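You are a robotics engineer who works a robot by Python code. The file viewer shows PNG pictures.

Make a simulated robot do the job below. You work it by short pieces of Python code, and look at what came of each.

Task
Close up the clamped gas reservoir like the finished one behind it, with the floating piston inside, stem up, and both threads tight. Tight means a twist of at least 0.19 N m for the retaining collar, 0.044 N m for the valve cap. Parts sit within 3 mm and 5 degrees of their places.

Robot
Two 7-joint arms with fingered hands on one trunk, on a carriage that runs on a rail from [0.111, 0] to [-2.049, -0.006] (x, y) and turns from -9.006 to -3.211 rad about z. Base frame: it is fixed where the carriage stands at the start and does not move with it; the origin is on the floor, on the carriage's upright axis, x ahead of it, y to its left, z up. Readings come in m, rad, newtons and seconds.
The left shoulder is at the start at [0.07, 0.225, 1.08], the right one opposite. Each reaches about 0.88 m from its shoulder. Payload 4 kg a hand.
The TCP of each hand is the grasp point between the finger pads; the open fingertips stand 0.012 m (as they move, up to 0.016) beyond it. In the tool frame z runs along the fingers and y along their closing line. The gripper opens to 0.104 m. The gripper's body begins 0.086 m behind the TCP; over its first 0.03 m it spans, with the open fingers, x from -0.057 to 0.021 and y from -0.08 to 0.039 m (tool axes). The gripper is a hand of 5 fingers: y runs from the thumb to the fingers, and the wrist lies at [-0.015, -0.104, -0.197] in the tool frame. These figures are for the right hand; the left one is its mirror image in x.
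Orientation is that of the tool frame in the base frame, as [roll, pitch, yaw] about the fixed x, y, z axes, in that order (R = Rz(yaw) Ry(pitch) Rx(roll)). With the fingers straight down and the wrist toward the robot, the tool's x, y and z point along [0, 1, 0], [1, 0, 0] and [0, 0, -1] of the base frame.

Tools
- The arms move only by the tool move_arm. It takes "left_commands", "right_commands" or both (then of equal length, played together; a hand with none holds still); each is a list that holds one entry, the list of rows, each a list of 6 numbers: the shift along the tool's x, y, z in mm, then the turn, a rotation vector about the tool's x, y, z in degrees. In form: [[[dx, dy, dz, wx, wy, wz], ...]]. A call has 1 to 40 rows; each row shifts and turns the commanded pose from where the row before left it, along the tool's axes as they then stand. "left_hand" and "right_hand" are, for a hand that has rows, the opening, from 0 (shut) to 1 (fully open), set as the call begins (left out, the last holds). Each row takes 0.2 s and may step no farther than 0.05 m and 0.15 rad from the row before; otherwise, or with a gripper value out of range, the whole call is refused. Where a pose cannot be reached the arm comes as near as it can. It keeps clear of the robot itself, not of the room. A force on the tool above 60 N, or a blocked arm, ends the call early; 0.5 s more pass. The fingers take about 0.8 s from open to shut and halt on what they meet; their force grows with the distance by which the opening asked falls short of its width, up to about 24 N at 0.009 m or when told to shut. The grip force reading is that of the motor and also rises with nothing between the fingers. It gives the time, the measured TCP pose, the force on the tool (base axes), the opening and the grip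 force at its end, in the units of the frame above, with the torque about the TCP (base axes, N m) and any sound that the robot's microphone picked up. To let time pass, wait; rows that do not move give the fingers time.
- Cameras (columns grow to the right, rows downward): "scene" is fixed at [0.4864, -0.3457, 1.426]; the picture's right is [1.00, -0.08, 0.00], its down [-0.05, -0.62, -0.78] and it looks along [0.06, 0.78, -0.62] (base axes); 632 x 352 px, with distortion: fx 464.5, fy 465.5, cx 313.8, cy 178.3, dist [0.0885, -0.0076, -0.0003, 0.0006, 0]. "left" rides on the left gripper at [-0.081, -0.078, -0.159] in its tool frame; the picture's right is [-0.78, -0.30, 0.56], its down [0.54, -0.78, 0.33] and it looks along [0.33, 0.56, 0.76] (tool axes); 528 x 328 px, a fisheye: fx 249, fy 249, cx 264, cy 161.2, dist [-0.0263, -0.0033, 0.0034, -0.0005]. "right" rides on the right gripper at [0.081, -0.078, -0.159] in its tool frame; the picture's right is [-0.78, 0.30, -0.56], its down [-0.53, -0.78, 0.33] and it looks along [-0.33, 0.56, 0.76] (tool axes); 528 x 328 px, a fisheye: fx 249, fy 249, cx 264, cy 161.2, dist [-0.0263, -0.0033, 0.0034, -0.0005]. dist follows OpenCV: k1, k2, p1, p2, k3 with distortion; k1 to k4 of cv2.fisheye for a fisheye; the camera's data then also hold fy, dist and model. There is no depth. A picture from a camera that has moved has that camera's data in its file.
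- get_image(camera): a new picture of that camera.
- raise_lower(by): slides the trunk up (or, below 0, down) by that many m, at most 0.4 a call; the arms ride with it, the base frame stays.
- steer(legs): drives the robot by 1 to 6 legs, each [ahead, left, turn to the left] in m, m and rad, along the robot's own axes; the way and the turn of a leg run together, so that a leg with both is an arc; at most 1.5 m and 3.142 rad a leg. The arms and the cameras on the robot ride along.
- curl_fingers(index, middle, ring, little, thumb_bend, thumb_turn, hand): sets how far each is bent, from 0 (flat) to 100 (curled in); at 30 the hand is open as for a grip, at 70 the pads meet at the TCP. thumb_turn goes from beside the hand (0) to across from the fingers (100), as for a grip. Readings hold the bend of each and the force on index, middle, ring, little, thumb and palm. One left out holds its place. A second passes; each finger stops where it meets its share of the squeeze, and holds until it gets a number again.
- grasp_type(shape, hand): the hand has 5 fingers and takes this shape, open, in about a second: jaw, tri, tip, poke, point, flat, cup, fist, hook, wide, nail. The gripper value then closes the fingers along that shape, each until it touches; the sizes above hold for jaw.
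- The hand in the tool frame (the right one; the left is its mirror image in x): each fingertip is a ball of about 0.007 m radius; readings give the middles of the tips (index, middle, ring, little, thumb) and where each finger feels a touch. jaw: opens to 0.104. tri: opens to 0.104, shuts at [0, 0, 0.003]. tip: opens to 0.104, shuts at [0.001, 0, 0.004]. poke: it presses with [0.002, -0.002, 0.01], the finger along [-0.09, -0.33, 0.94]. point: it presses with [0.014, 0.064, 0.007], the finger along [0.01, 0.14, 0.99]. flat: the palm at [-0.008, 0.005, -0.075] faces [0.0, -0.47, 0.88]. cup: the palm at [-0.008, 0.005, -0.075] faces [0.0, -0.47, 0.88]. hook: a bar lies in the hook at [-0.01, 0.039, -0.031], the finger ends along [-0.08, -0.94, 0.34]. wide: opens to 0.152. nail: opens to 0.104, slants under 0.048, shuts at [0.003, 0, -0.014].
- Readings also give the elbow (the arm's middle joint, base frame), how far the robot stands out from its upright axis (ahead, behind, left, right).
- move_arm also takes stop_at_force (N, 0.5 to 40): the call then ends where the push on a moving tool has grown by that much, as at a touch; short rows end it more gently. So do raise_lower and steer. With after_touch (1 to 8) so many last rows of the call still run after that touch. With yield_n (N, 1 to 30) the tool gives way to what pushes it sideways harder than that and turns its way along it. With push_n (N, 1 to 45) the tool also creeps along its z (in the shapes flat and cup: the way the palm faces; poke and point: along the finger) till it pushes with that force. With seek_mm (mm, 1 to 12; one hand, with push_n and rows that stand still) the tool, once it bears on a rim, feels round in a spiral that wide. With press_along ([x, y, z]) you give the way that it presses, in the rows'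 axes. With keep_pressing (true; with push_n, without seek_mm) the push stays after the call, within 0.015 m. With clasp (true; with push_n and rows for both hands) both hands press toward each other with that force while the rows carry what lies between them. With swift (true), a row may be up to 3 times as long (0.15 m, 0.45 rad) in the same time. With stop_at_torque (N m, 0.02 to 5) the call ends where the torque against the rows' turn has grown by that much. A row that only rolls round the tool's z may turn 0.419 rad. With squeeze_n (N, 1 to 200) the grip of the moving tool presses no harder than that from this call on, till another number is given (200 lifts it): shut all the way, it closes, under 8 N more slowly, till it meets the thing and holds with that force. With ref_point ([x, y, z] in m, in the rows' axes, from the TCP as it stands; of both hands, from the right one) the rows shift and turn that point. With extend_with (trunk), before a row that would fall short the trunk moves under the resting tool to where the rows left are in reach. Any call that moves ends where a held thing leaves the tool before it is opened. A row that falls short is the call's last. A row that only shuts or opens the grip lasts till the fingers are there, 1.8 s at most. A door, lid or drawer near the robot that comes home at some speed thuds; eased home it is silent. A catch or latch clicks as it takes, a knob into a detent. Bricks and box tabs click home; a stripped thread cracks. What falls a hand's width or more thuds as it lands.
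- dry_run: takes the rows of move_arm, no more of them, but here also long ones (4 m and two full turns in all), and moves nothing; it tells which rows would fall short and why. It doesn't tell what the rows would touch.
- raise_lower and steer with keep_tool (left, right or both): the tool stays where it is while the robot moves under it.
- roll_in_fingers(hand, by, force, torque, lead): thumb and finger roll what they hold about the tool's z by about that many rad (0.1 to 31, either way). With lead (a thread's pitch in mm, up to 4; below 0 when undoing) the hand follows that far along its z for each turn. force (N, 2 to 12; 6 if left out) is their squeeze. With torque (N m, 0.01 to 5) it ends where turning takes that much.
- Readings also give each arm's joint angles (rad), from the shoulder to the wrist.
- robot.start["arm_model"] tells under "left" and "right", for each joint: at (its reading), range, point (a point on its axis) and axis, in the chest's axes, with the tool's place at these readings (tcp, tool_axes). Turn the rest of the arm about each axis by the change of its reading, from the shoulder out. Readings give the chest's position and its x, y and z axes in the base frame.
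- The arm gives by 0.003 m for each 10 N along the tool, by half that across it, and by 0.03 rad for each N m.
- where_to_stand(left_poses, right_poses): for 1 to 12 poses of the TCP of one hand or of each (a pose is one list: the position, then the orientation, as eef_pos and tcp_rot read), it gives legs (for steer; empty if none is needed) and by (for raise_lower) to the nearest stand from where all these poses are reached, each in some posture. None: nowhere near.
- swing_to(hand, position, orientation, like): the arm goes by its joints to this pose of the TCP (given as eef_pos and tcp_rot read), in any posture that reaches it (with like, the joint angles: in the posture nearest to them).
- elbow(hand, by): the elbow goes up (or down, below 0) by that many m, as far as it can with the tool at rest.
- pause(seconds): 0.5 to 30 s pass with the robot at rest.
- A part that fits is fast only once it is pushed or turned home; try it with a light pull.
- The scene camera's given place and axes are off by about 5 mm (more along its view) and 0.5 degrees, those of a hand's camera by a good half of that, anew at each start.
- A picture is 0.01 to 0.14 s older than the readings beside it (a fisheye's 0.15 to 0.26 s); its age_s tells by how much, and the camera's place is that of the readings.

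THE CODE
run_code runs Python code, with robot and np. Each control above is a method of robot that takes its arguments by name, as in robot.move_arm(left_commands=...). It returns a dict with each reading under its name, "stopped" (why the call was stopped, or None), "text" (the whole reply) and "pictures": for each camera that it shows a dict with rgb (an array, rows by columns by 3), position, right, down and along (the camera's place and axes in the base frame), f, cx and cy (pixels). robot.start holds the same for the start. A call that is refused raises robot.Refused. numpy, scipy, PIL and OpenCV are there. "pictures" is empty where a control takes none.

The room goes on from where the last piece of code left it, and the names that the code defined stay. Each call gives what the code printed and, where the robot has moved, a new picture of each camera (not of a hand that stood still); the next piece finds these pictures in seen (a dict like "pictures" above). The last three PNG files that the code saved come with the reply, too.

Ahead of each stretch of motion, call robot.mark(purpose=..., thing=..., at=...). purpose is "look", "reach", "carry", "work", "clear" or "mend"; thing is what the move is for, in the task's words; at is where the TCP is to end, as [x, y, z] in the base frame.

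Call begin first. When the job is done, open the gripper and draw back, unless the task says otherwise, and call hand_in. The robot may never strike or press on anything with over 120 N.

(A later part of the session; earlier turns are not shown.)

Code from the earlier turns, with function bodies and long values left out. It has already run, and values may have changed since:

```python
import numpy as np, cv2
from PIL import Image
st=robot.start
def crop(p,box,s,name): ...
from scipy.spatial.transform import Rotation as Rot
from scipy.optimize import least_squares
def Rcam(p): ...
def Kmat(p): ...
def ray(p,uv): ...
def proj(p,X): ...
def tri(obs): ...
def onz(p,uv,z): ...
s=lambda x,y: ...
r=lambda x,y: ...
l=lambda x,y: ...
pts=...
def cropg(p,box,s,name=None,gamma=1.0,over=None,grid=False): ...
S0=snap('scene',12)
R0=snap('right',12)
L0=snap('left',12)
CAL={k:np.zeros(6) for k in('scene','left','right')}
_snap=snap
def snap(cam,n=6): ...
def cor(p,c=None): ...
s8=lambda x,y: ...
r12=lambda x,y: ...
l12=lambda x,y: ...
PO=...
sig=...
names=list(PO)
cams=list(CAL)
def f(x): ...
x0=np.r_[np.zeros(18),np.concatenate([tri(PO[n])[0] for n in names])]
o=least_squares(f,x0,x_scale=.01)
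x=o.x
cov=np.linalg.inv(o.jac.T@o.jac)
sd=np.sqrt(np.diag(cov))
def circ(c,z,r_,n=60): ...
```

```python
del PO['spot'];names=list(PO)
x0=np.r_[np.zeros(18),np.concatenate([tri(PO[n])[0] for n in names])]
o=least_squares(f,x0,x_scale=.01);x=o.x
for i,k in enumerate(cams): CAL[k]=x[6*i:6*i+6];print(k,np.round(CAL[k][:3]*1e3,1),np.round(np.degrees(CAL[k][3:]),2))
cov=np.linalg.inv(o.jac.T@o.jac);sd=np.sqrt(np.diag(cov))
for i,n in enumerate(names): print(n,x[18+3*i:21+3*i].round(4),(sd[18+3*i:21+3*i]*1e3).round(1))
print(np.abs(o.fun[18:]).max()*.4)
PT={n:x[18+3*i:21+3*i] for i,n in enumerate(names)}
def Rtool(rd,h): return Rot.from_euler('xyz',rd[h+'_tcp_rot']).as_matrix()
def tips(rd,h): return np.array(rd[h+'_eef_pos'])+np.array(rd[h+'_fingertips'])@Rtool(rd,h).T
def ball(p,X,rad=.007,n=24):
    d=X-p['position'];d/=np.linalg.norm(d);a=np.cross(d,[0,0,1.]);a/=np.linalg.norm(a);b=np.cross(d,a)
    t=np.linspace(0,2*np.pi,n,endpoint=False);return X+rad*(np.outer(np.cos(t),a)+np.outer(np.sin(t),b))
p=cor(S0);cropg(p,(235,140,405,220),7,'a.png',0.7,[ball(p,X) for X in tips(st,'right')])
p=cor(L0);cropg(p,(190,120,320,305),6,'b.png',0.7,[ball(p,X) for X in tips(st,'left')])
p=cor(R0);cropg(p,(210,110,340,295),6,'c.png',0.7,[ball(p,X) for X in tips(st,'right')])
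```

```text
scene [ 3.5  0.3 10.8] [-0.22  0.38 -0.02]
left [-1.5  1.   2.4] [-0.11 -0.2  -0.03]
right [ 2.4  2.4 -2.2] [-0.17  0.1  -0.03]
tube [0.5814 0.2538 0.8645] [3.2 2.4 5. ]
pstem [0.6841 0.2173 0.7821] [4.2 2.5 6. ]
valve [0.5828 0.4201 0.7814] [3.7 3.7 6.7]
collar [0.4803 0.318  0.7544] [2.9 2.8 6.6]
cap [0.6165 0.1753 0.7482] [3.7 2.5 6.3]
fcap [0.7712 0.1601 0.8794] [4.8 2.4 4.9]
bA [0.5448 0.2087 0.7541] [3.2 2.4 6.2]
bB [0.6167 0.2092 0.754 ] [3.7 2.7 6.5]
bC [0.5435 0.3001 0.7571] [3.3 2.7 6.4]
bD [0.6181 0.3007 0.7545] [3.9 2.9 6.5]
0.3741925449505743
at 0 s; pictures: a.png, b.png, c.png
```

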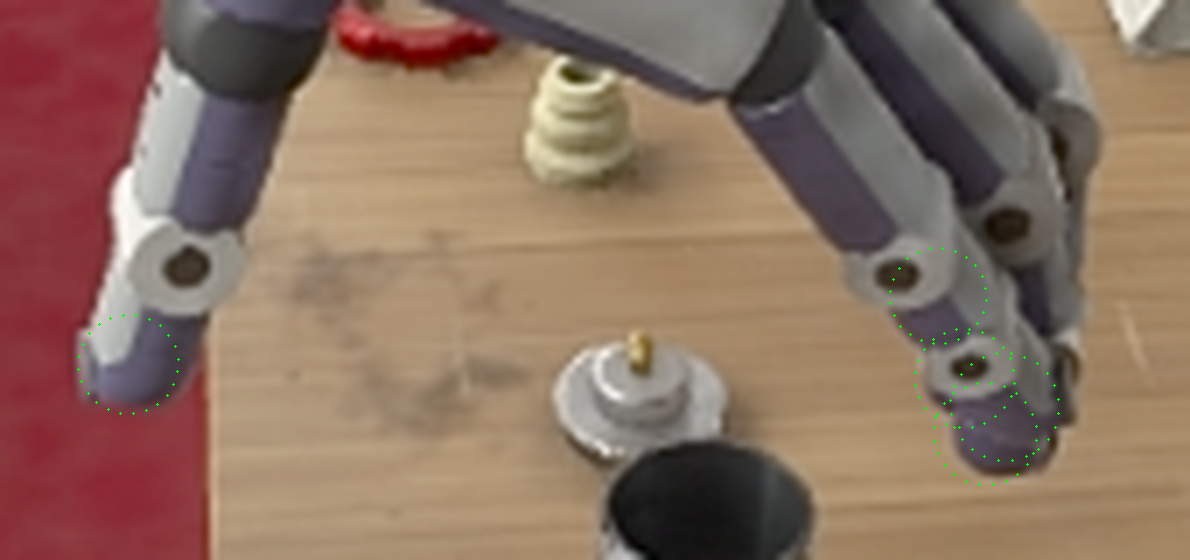

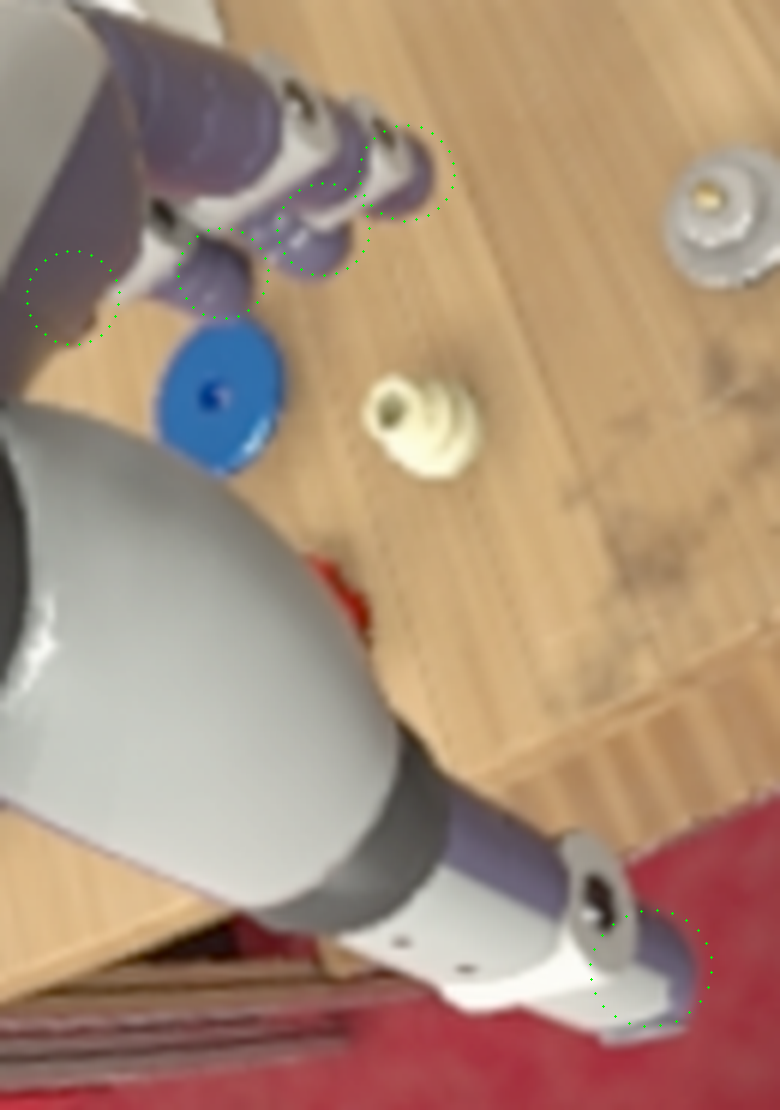

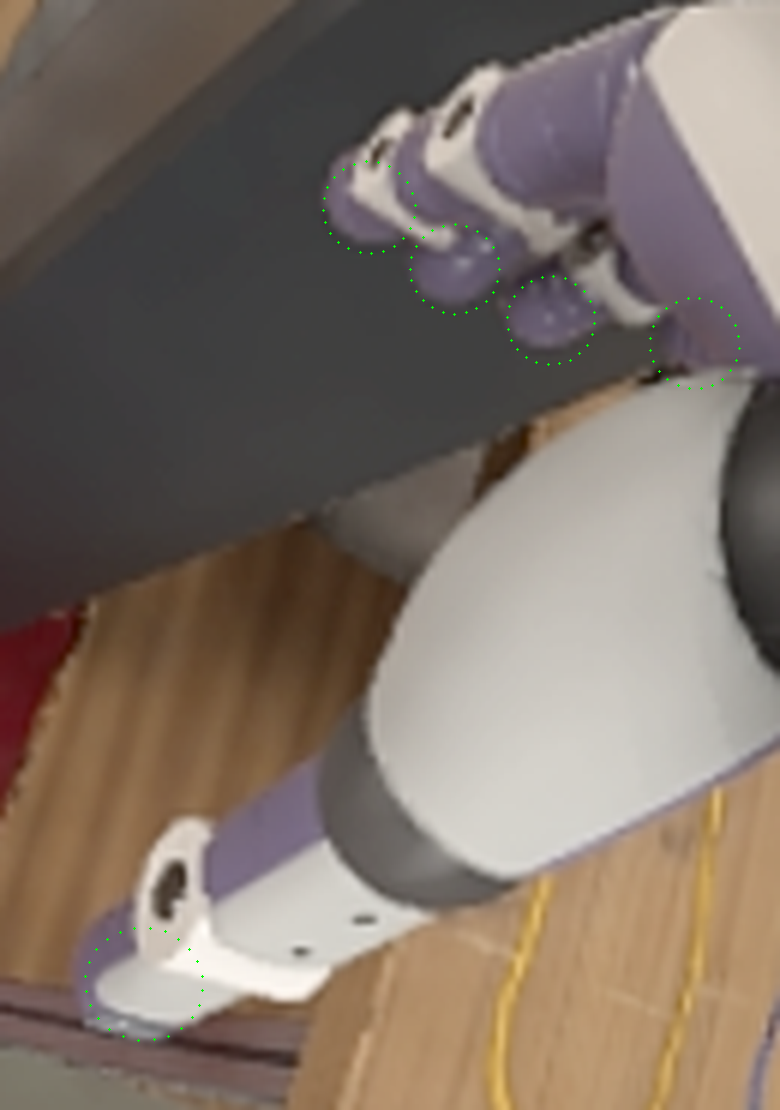

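```python
p=cor(S0)
zt=0.740
def dia(p,a,b,z): return np.linalg.norm(onz(p,a,z)-onz(p,b,z))
a12=lambda x,y:(255+x/12-.5,180+y/12-.5); b16=lambda x,y:(345+x/16-.5,245+y/16-.5)
def hz(p,uv,c):  # height at which ray passes axis c, and miss
    d=ray(p,uv);t=((np.array(c[:2])-p['position'][:2])@d[:2])/(d[:2]@d[:2]);X=p['position']+t*d;return X[2]
print('tube od',dia(p,s8(525,265),s8(775,262),.8645),'id',dia(p,s8(537,265),s8(766,262),.8645))
print('piston d',dia(p,b16(562,315),b16(980,315),.762),'stem',dia(p,b16(730,240),b16(838,240),.775))
print('cap d',dia(p,b16(172,730),b16(292,730),.748))
print('collar',dia(p,a12(120,650),a12(488,650),.756),dia(p,a12(178,645),a12(428,645),.756))
print('endcap',dia(p,a12(708,200),a12(1008,200),.752),dia(p,a12(778,160),a12(938,160),.766),dia(p,a12(836,120),a12(877,120),.775))
T=PT['tube'];Pp=PT['pstem'];E=PT['valve'];C=PT['collar'];V=PT['cap']
ov=[circ(T,.8645,.0265),circ(T,.8645,.024),circ(Pp,.782,.006,20),circ(Pp,.762,.0235),circ(Pp,zt,.0235),circ(V,zt,.0065,20),circ(V,zt+.014,.0065,20),circ(C,.757,.03),circ(C,zt,.03),circ(C,.757,.02),circ(E,.752,.0265),circ(E,.767,.014,30),circ(E,.782,.0035,10)]
cropg(p,(255,180,415,305),9,'a.png',0.8,ov)
cropg(cor(R0),(25,95,145,195),11,'b.png',0.8,ov)
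cropg(cor(L0),(295,55,410,190),9,'c.png',0.8,ov)
```

```text
tube od 0.05465969319761958 id 0.05007399583593737
piston d 0.047690345465556845 stem 0.012203997700787459
cap d 0.013262984925728171
collar 0.060753774207369604 0.04131514607104375
endcap 0.054765339088614674 0.028843308740033737 0.007352786358354053
at 0 s; pictures: a.png, b.png, c.png
```

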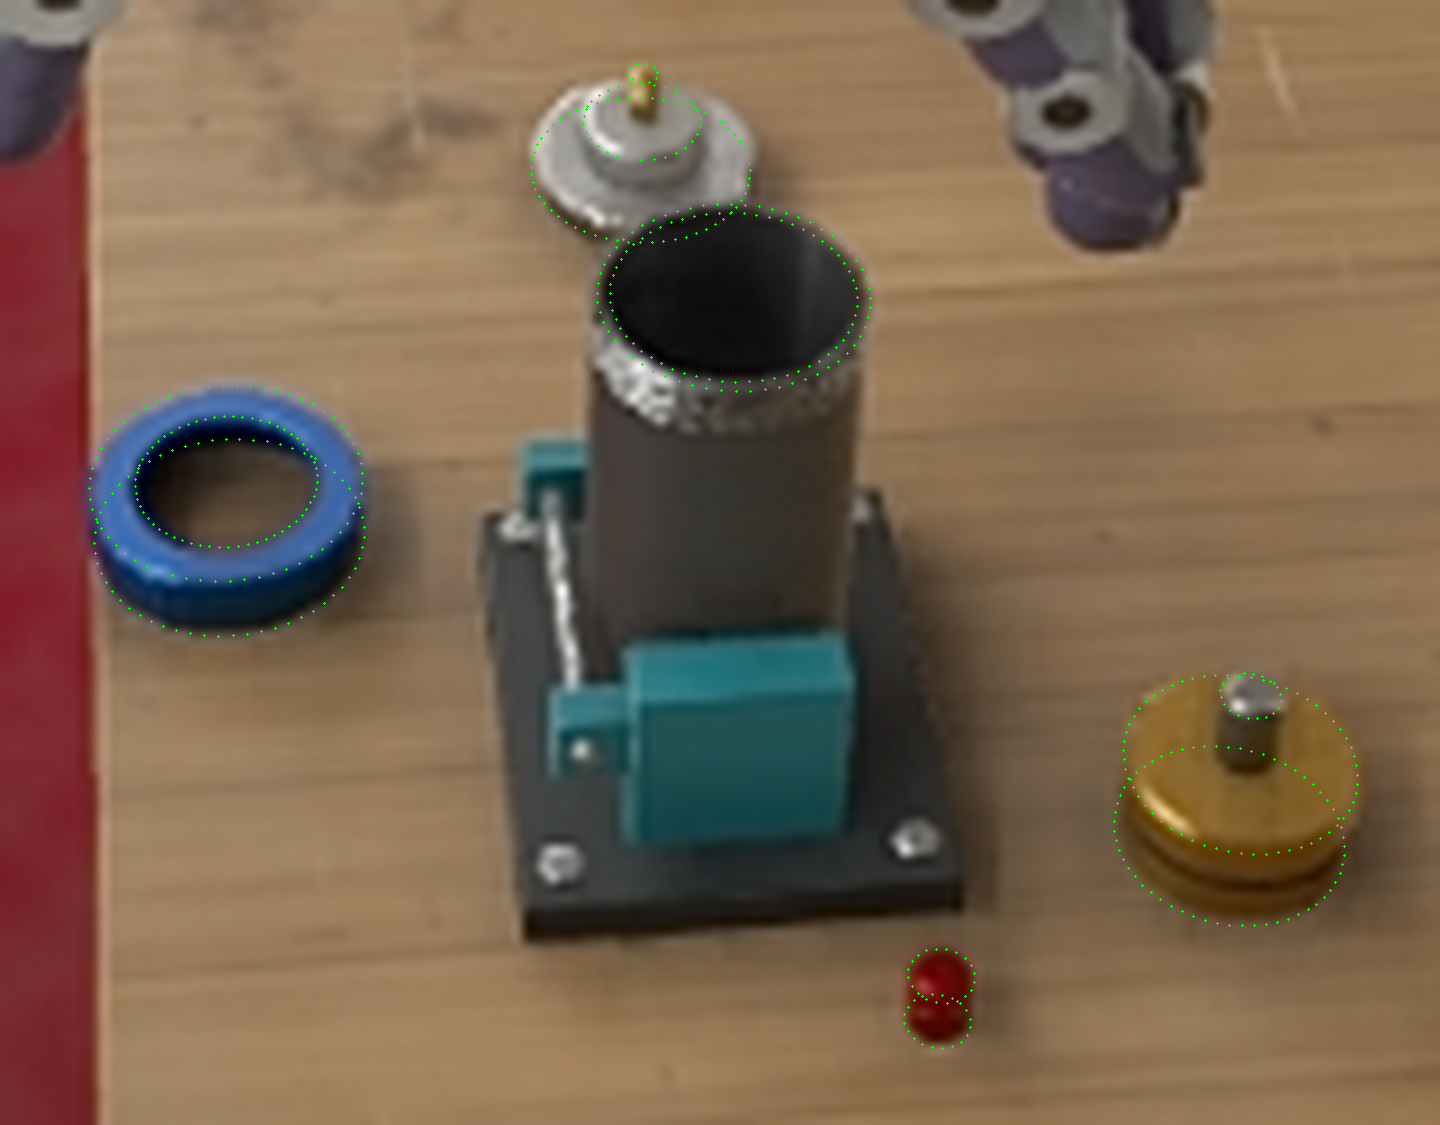

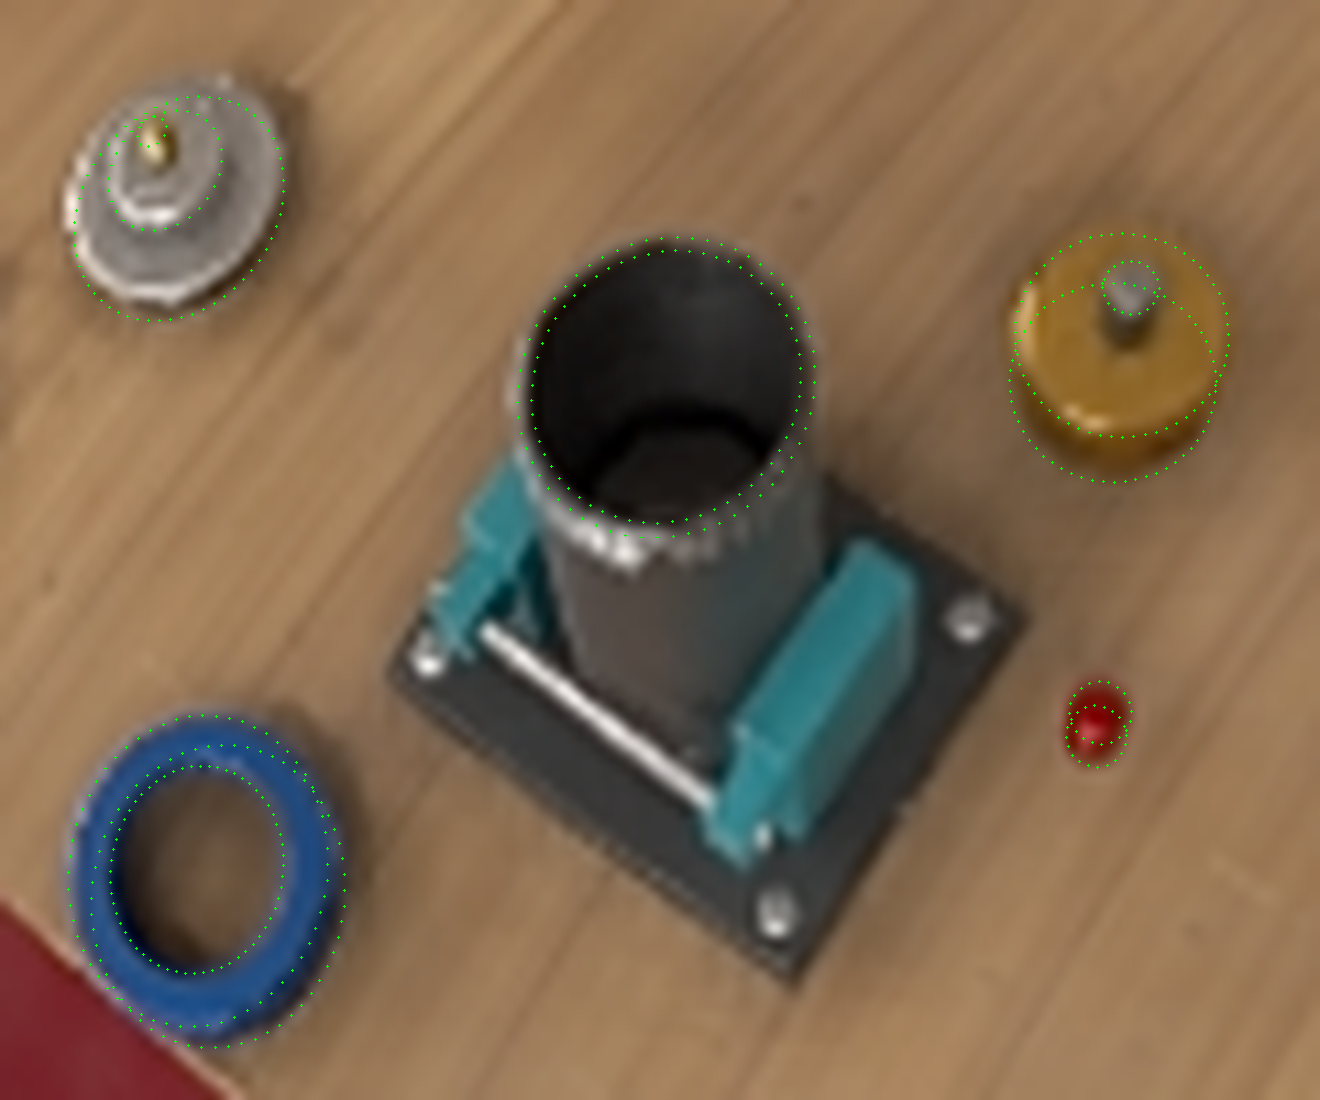

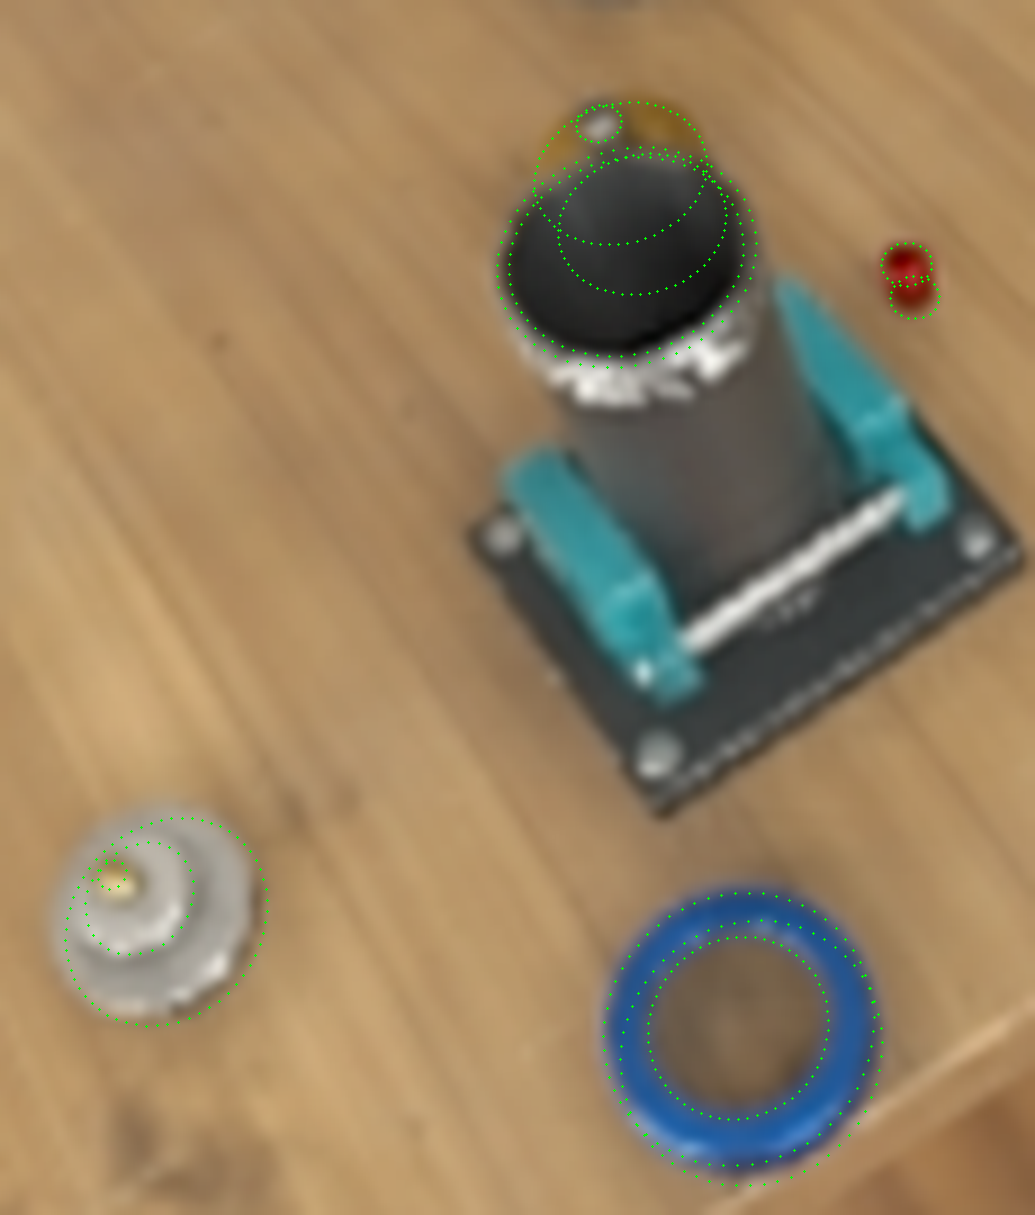

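```python
from scipy.interpolate import CubicSpline, PchipInterpolator
from scipy.spatial.transform import Slerp
RD=np.array([[0,1,0],[1,0,0],[0,0,-1.]]).T
def Ry(deg): return Rot.from_euler('z',deg,degrees=True).as_matrix()@RD
last=st
def pose(h): return np.array(last[h+'_eef_pos']),Rtool(last,h)
def to_rows(p0,R0_,poses):
    rows=[]
    for p,R in poses:
        rows.append([float(v) for v in np.r_[R0_.T@(p-p0)*1e3,np.degrees(Rot.from_matrix(R0_.T@R).as_rotvec())]]);p0,R0_=p,R
    return rows
def path(h,wps,R1=None,step=.035,astep=.11,n=None,start=None,rot_end=1.0):
    p0,Ra=pose(h) if start is None else start
    R1=Ra if R1 is None else R1
    W=np.array([p0]+[np.array(w,float) for w in wps]);d=np.r_[0,np.cumsum(np.linalg.norm(np.diff(W,axis=0),axis=1)+1e-9)]
    sp=PchipInterpolator(d/d[-1],W);uu=np.linspace(0,1,400);Q=sp(uu);L=np.r_[0,np.cumsum(np.linalg.norm(np.diff(Q,axis=0),axis=1))]
    ang=Rot.from_matrix(Ra.T@R1).magnitude()
    if n is None: n=int(np.ceil(max(L[-1]/step,ang/astep/rot_end,1)*1.25))
    t=np.arange(1,n+1)/n; e=t-0.25*np.sin(2*np.pi*t)/(2*np.pi)
    sl=Slerp([0,1],Rot.from_matrix([Ra,R1]))
    poses=[(sp(np.interp(k*L[-1],L,uu)),sl(min(k/rot_end,1)).as_matrix()) for k in e]
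    return to_rows(p0,Ra,poses)
def show(rd,h):
    R=Rtool(rd,h)
    print(h,'t',rd['clock'],'stopped',rd['stopped'],'pos',rd[h+'_eef_pos'],'yaw %.1f'%np.degrees(np.arctan2(R[1,1],R[0,1])),'zaxis',R[:,2].round(3),'F',rd[h+'_ft_force'],'Tq',rd[h+'_wrist_torque'],'open',rd[h+'_opening'],'ff',rd[h+'_finger forces'])
def mv(h,rows,**kw):
    global last
    last=robot.move_arm(**{h+'_commands':[rows]},**kw);show(last,h);return last
rows=path('left',[(0.56,0.29,0.99),(0.684,0.217,0.87)],Ry(30))
rows2=path('left',[(0.684,0.217,0.772)],Ry(30),start=(np.array((0.684,0.217,0.87)),Ry(30)))
print(len(rows));print(robot.dry_run(left_commands=[rows+rows2])['text'])
rr=path('right',[(0.60,0.14,0.95),(0.6165,0.175,0.75)],Ry(35))
rr+=path('right',[(0.61,0.175,0.92),(0.581,0.254,0.92)],Ry(35),start=(np.array((0.6165,0.175,0.75)),Ry(35)))
print(robot.dry_run(right_commands=[rr])['text'])
```

```text
15
left hand would fall short: row 14, 15, 16, 17, 18, 19 (row 14: joint 1, 2 at its end (1 is at the shoulder); short by 0.007 m and 0.017 rad; another posture of the arm reaches the last pose; with extend_with the robot looks for a place from which the rows are in reach)
left fingertips at the last pose, as now bent (base frame): [[0.737, 0.242, 0.769], [0.73, 0.258, 0.768], [0.722, 0.273, 0.772], [0.712, 0.284, 0.791], [0.633, 0.189, 0.77]]
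every row is in reach
right fingertips at the last pose, as now bent (base frame): [[0.625, 0.292, 0.916], [0.636, 0.279, 0.915], [0.646, 0.265, 0.919], [0.653, 0.251, 0.938], [0.533, 0.22, 0.917]]
at 0 s; pictures: scene
```

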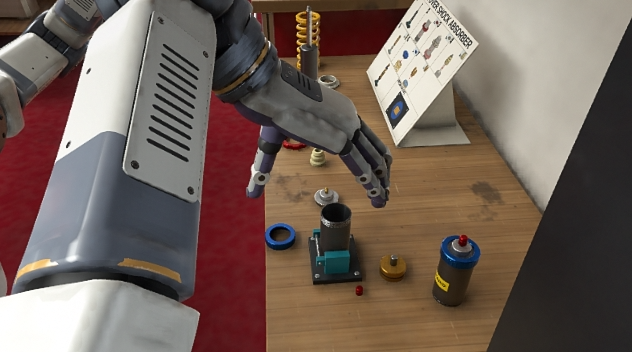

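```python
AM=st['arm_model']
def fk(h,q,chest=None):
    m=AM[h];R=np.eye(3);t=np.zeros(3);pts=[]
    for i in range(7):
        a=np.array(m['axis'][i]);a/=np.linalg.norm(a);c=np.array(m['point'][i]);pts.append(R@c+t)
        Ri=Rot.from_rotvec(a*(q[i]-m['at'][i])).as_matrix();t=R@(c-Ri@c)+t;R=R@Ri
    ch=np.array(last['chest position']) if chest is None else np.array(chest)
    return R@np.array(m['tcp'])+t+ch,R@np.array(m['tool_axes']).T,np.array(pts)+ch
def ik(h,p,R,q0,w=.002,chest=None):
    rg=np.array(AM[h]['range'])
    def g(q):
        a,B,_=fk(h,q,chest);return np.r_[(a-p)*5,Rot.from_matrix(B.T@R).as_rotvec(),w*(q-q0)]
    o=least_squares(g,np.clip(q0,rg[:,0]+.01,rg[:,1]-.01),bounds=(rg[:,0],rg[:,1]));return o.x,np.linalg.norm(o.fun[:6])
rng=np.random.default_rng(0)
def sols(h,p,R,n=25):
    rg=np.array(AM[h]['range']);out=[]
    for i in range(n):
        q,e=ik(h,np.array(p),R,rng.uniform(rg[:,0],rg[:,1]))
        if e<.003: out.append((np.min(np.r_[q-rg[:,0],rg[:,1]-q]),q))
    out.sort(key=lambda a:-a[0])
    for m,q in out[:7]: print('  margin %.2f'%m,q.round(2),'elbow',fk(h,q)[2][3].round(2))
for yaw in(30,0):
    print(yaw);sols('left',(0.684,0.217,0.772),Ry(yaw))
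print('tube');sols('left',(0.581,0.254,0.87),Ry(0))
for yaw in (25,15,0,-30,-80):
    rows=path('left',[(0.56,0.29,0.99),(0.684,0.217,0.87)],Ry(yaw))
    rows2=path('left',[(0.684,0.217,0.772)],Ry(yaw),start=(np.array((0.684,0.217,0.87)),Ry(yaw)))
    print(yaw,robot.dry_run(left_commands=[rows+rows2])['text'].split('\n')[0])
```

```text
30
  margin 0.62 [ 1.59  0.55 -1.95  1.4  -2.18  1.16 -1.52] elbow [0.37 0.39 1.08]
  margin 0.60 [ 1.5   0.57 -1.8   1.4  -2.26  1.23 -1.57] elbow [0.36 0.39 1.06]
  margin 0.49 [ 0.99  0.48 -0.95  1.4   0.4  -1.52  1.18] elbow [0.33 0.37 0.92]
  margin 0.48 [ 1.67  0.52 -2.09  1.4  -2.11  1.09 -1.47] elbow [0.37 0.38 1.1 ]
  margin 0.42 [ 0.69  0.01 -0.16  1.4  -0.27 -1.56  0.6 ] elbow [0.3  0.23 0.83]
  margin 0.29 [ 1.14  0.55 -1.22  1.4  -2.57  1.44 -1.82] elbow [0.34 0.39 0.96]
  margin 0.27 [ 0.68 -0.13  0.02  1.4  -0.44 -1.5   0.45] elbow [0.3  0.18 0.83]
0
  margin 1.00 [ 1.3   0.71 -1.49  1.44  0.88 -1.    0.91] elbow [0.33 0.43 1.01]
  margin 0.84 [ 1.04  0.64 -1.06  1.44  0.72 -1.17  0.73] elbow [0.32 0.41 0.95]
  margin 0.72 [ 1.53  0.69 -1.85  1.44  1.   -0.85  1.05] elbow [0.34 0.43 1.06]
  margin 0.42 [ 1.71  0.63 -2.15  1.44 -2.04  0.71 -1.98] elbow [0.35 0.41 1.11]
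  margin 0.27 [ 1.79  0.58 -2.29  1.44  1.15 -0.63  1.23] elbow [0.36 0.4  1.13]
  margin 0.24 [ 1.81  0.56 -2.32  1.44  1.16 -0.61  1.24] elbow [0.36 0.39 1.14]
  margin 0.00 [ 1.92  0.44 -2.57  1.44  1.23 -0.46  1.36] elbow [0.37 0.36 1.17]
tube
  margin 0.59 [ 1.31  1.01 -1.29  1.92 -2.19  1.27 -2.2 ] elbow [0.26 0.5  1.04]
  margin 0.59 [ 1.56  1.03 -1.6   1.93  1.02 -1.15  1.02] elbow [0.26 0.51 1.08]
  margin 0.53 [ 1.9   0.99 -2.03  1.93  1.09 -0.98  1.13] elbow [0.26 0.5  1.14]
  margin 0.28 [ 0.68  0.58 -0.34  1.93  0.56 -1.72  0.47] elbow [0.26 0.4  0.87]
  margin 0.27 [ 0.67  0.55 -0.31  1.93  0.54 -1.74  0.45] elbow [0.27 0.4  0.86]
  margin 0.22 [ 0.64  0.47 -0.23  1.93  0.46 -1.78  0.36] elbow [0.27 0.37 0.85]
  margin 0.21 [-0.88  2.35  0.6   1.93  1.17 -0.7   1.31] elbow [0.27 0.46 1.23]
25 left hand would fall short: row 15, 16, 17, 18, 19 (row 15: joint 1, 2 at its end (1 is at the shoulder); short by 0.02 m and 0.017 rad; another posture of the arm reaches the last pose; with extend_with the robot looks for a place from which the rows are in reach)
15 every row is in reach
0 every row is in reach
-30 every row is in reach
-80 every row is in reach
at 0 s; pictures: scene
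```

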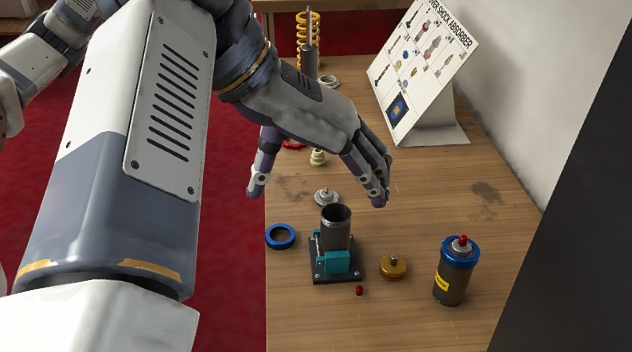

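```python
q0=np.array(last['left_joint angles'])
for tgt,like in [((0.672,0.222,0.92),[1.3,0.7,-1.3,1.4,.7,-1.3,1.3]),((0.672,0.222,0.92),[1.1,0.6,-1.0,1.4,.6,-1.5,1.1])]:
    q1,e=ik('left',np.array(tgt),Ry(30),np.array(like));print(q1.round(2),e)
    for t in np.linspace(0,1,9):
        a,B,pts=fk('left',q0+(q1-q0)*t);print(' ',a.round(3),B[:,2].round(2),'elbow',pts[3].round(2),'cam',(a+B@[-.081,-.078,-.159]).round(2))
```

```text
[ 1.45  0.62 -1.28  1.51  0.82 -1.63  1.3 ] 1.5853957195555574e-06
  [0.386 0.407 1.053] [-0. -0. -1.] elbow [0.08 0.56 1.05] cam [0.31 0.33 1.21]
  [0.414 0.42  1.021] [-0.02 -0.16 -0.99] elbow [0.09 0.56 1.01] cam [0.35 0.36 1.19]
  [0.448 0.416 0.985] [-0.04 -0.29 -0.96] elbow [0.12 0.55 0.98] cam [0.4  0.37 1.17]
  [0.488 0.394 0.952] [-0.07 -0.38 -0.92] elbow [0.15 0.53 0.96] cam [0.45 0.36 1.14]
  [0.528 0.358 0.924] [-0.11 -0.41 -0.9 ] elbow [0.2  0.51 0.95] cam [0.51 0.33 1.12]
  [0.567 0.315 0.906] [-0.13 -0.39 -0.91] elbow [0.24 0.49 0.96] cam [0.55 0.28 1.1 ]
  [0.603 0.272 0.898] [-0.14 -0.31 -0.94] elbow [0.29 0.47 0.98] cam [0.59 0.22 1.09]
  [0.638 0.239 0.901] [-0.09 -0.18 -0.98] elbow [0.32 0.44 1.01] cam [0.62 0.16 1.08]
  [0.672 0.222 0.92 ] [ 0. -0. -1.] elbow [0.35 0.41 1.05] cam [0.64 0.11 1.08]
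[ 1.26  0.55 -0.98  1.51  0.62 -1.75  1.15] 1.296351033473261e-06
  [0.386 0.407 1.053] [-0. -0. -1.] elbow [0.08 0.56 1.05] cam [0.31 0.33 1.21]
  [0.413 0.43  1.022] [-0.01 -0.14 -0.99] elbow [0.09 0.56 1.01] cam [0.35 0.36 1.19]
  [0.445 0.435 0.985] [-0.03 -0.25 -0.97] elbow [0.11 0.55 0.97] cam [0.4  0.38 1.17]
  [0.482 0.422 0.949] [-0.05 -0.33 -0.94] elbow [0.15 0.53 0.95] cam [0.45 0.38 1.14]
  [0.523 0.393 0.919] [-0.08 -0.37 -0.93] elbow [0.19 0.51 0.93] cam [0.5  0.35 1.11]
  [0.564 0.352 0.9  ] [-0.1  -0.35 -0.93] elbow [0.23 0.48 0.93] cam [0.55 0.31 1.09]
  [0.603 0.305 0.892] [-0.11 -0.29 -0.95] elbow [0.28 0.45 0.94] cam [0.59 0.25 1.08]
  [0.639 0.26  0.899] [-0.08 -0.17 -0.98] elbow [0.32 0.42 0.96] cam [0.62 0.18 1.08]
  [0.672 0.222 0.92 ] [ 0. -0. -1.] elbow [0.36 0.39 1.  ] cam [0.64 0.11 1.08]
at 0 s; pictures: none, as the robot has not moved
```

```python
def eul(R): return [float(v) for v in Rot.from_matrix(R).as_euler('xyz')]
tgt=np.array((0.668,0.226,0.965))
q1,e=ik('left',tgt,Ry(30),np.array([1.45,0.62,-1.4,1.5,.85,-1.55,1.3]));print(q1.round(2))
print(np.array([fk('left',q0+(q1-q0)*t)[0] for t in np.linspace(0,1,9)]).round(3))
robot.mark(purpose='reach',thing='floating piston',at=[0.684,0.217,0.772])
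last=robot.grasp_type(shape='tip',hand='left');print(last['left_fingertips'],last['left_bend'])
last=robot.swing_to(hand='left',position=tgt.tolist(),orientation=eul(Ry(30)),like=q1.tolist());show(last,'left');print(last['text'])
L1=snap('left',8);S1=snap('scene',6)
cropg(cor(L1),(150,40,400,260),5,'a.png',0.8,[circ(T,.8645,.025),circ(Pp,.782,.006,20),circ(Pp,.762,.0235),circ(V,.757,.0065,20)])
```

```text
[ 1.57  0.64 -1.33  1.51  0.92 -1.66  1.28]
[[0.386 0.407 1.053]
 [0.413 0.418 1.024]
 [0.447 0.412 0.992]
 [0.487 0.388 0.964]
 [0.527 0.35  0.944]
 [0.566 0.307 0.932]
 [0.602 0.266 0.93 ]
 [0.635 0.237 0.94 ]
 [0.668 0.226 0.965]]
[[-0.0015, 0.058, 0.0027], [0.0092, -0.0041, -0.0417], [0.0248, -0.0077, -0.0493], [0.0358, -0.0086, -0.0552], [0.0002, -0.0597, 0.0019]] [31.0, 90.0, 92.0, 92.0, 30.0, 97.0]
left t 5.1 stopped None pos [0.668, 0.2262, 0.9646] yaw 30.0 zaxis [-0.003 -0.002 -1.   ] F [0.3, -0.8, -0.7] Tq [0.01, -0.02, 0.03] open 0.1043 ff [0.0, 0.0, 0.0, 0.0, 0.0, 0.0]
clock: 5.1
left_eef_pos: [0.668, 0.2262, 0.9646]
left_tcp_rot: [-3.138, 0.0, 2.095]
left_ft_force: [0.3, -0.8, -0.7]
left_wrist_torque: [0.01, -0.02, 0.03]
left_opening: 0.1043
left_grasp_force: 0.0
left_shape: tip
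left_bend: [30.0, 93.0, 95.0, 96.0, 30.0, 97.0]
left_finger forces: [0.0, 0.0, 0.0, 0.0, 0.0, 0.0]
left_fingertips: [[0.0001, 0.0582, 0.0017], [0.0095, -0.0041, -0.0475], [0.0246, -0.0071, -0.0548], [0.0379, -0.008, -0.062], [0.0004, -0.06, 0.0011]]
left_joint angles: [1.553, 0.637, -1.319, 1.511, 0.909, -1.658, 1.286]
left_elbow: [0.3575, 0.4149, 1.0892]
right_eef_pos: [0.5197, 0.0195, 1.1212]
right_tcp_rot: [-3.141, 0.0, 1.571]
right_ft_force: [0.4, 0.2, 0.5]
right_wrist_torque: [-0.01, -0.04, 0.0]
right_opening: 0.1035
right_grasp_force: 0.0
right_shape: jaw
right_bend: [30.0, 30.0, 30.0, 30.0, 30.0, 97.0]
right_finger forces: [0.1, 0.1, 0.0, 0.1, 0.1, 0.0]
right_fingertips: [[0.0069, 0.0584, 0.0032], [-0.0109, 0.0591, 0.0039], [-0.0279, 0.0585, -0.0006], [-0.0429, 0.0566, -0.0187], [-0.0008, -0.0594, 0.002]]
right_joint angles: [1.901, 0.257, -1.255, 1.663, -1.862, 1.82, -1.82]
right_elbow: [0.3815, -0.2901, 1.2005]
trunk travel left (down, up): [-0.575, 0.365]
robot x, y, heading: [-0.0021, -0.0008, 0.0]
stands out: [0.729, 2.269, 0.487, 0.359]
chest position: [0.0004, 0.0, 1.0879]
chest axes: [[1.0, 0.0, 0.0004], [0.0, 1.0, 0.0001], [-0.0004, -0.0001, 1.0]]
at 5 s; pictures: scene, left, a.png
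```

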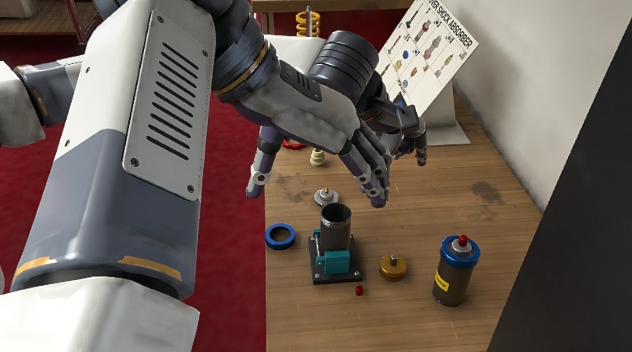

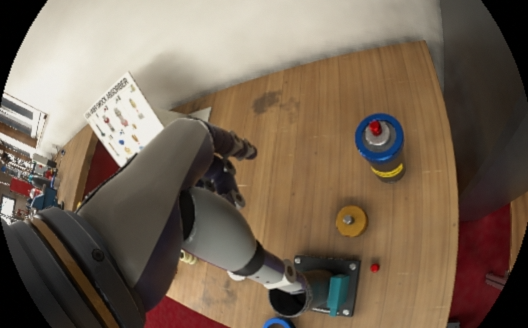

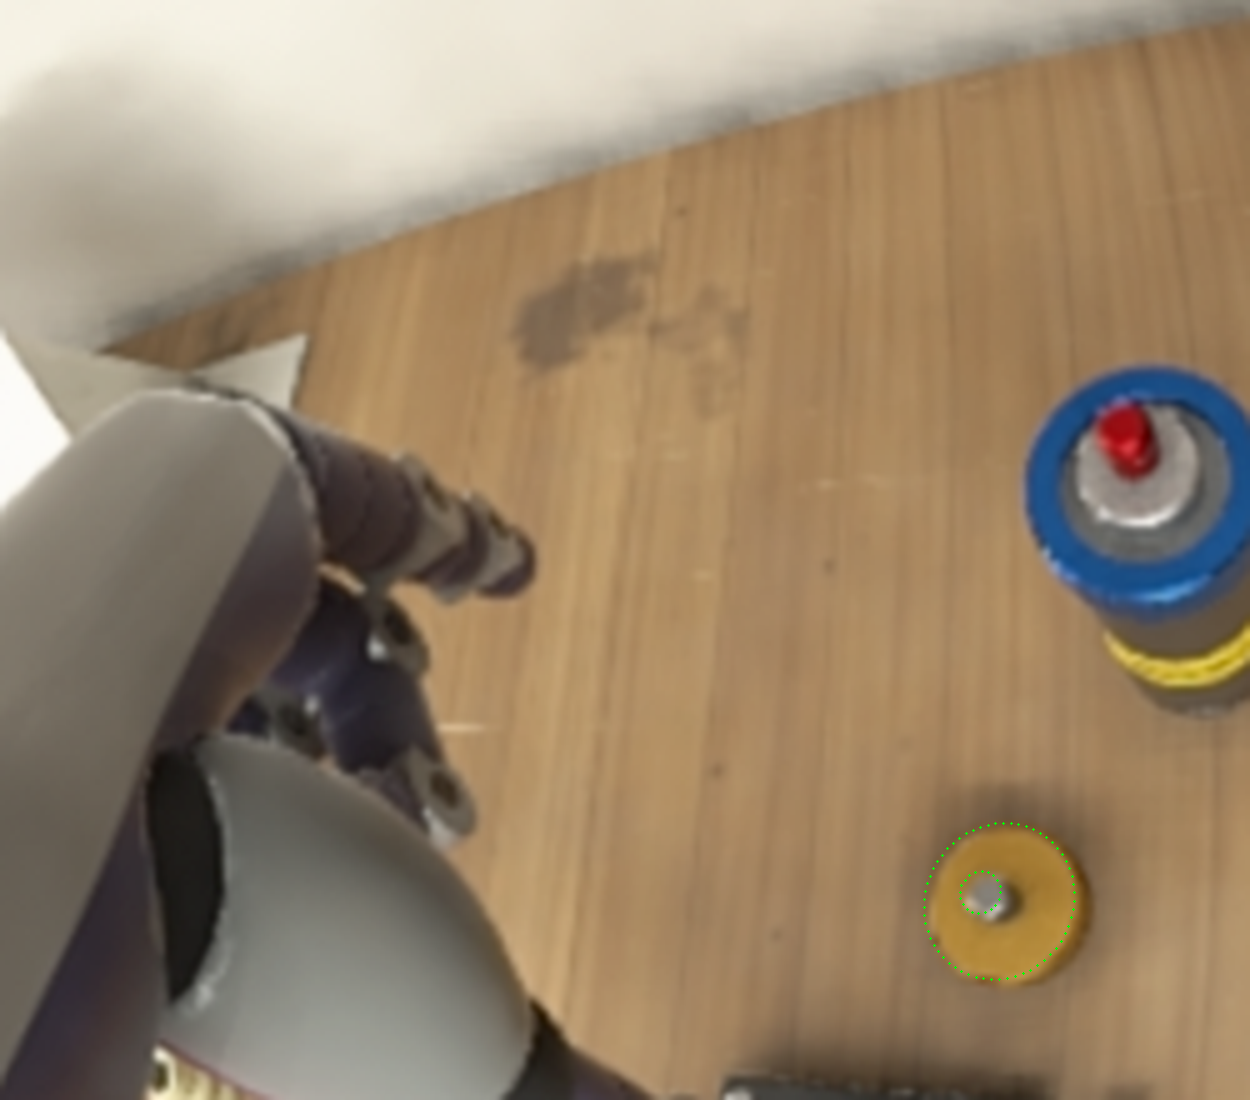

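```python
cropg(L1,(260,195,390,328),9,'a.png',0.7)
cropg(L1,(345,105,415,190),10,'b.png',0.8)
R1=snap('right',8)
cropg(R1,(0,0,264,200),4,'c.png',0.8)
```

```text
at 5 s; pictures: a.png, b.png, c.png
```

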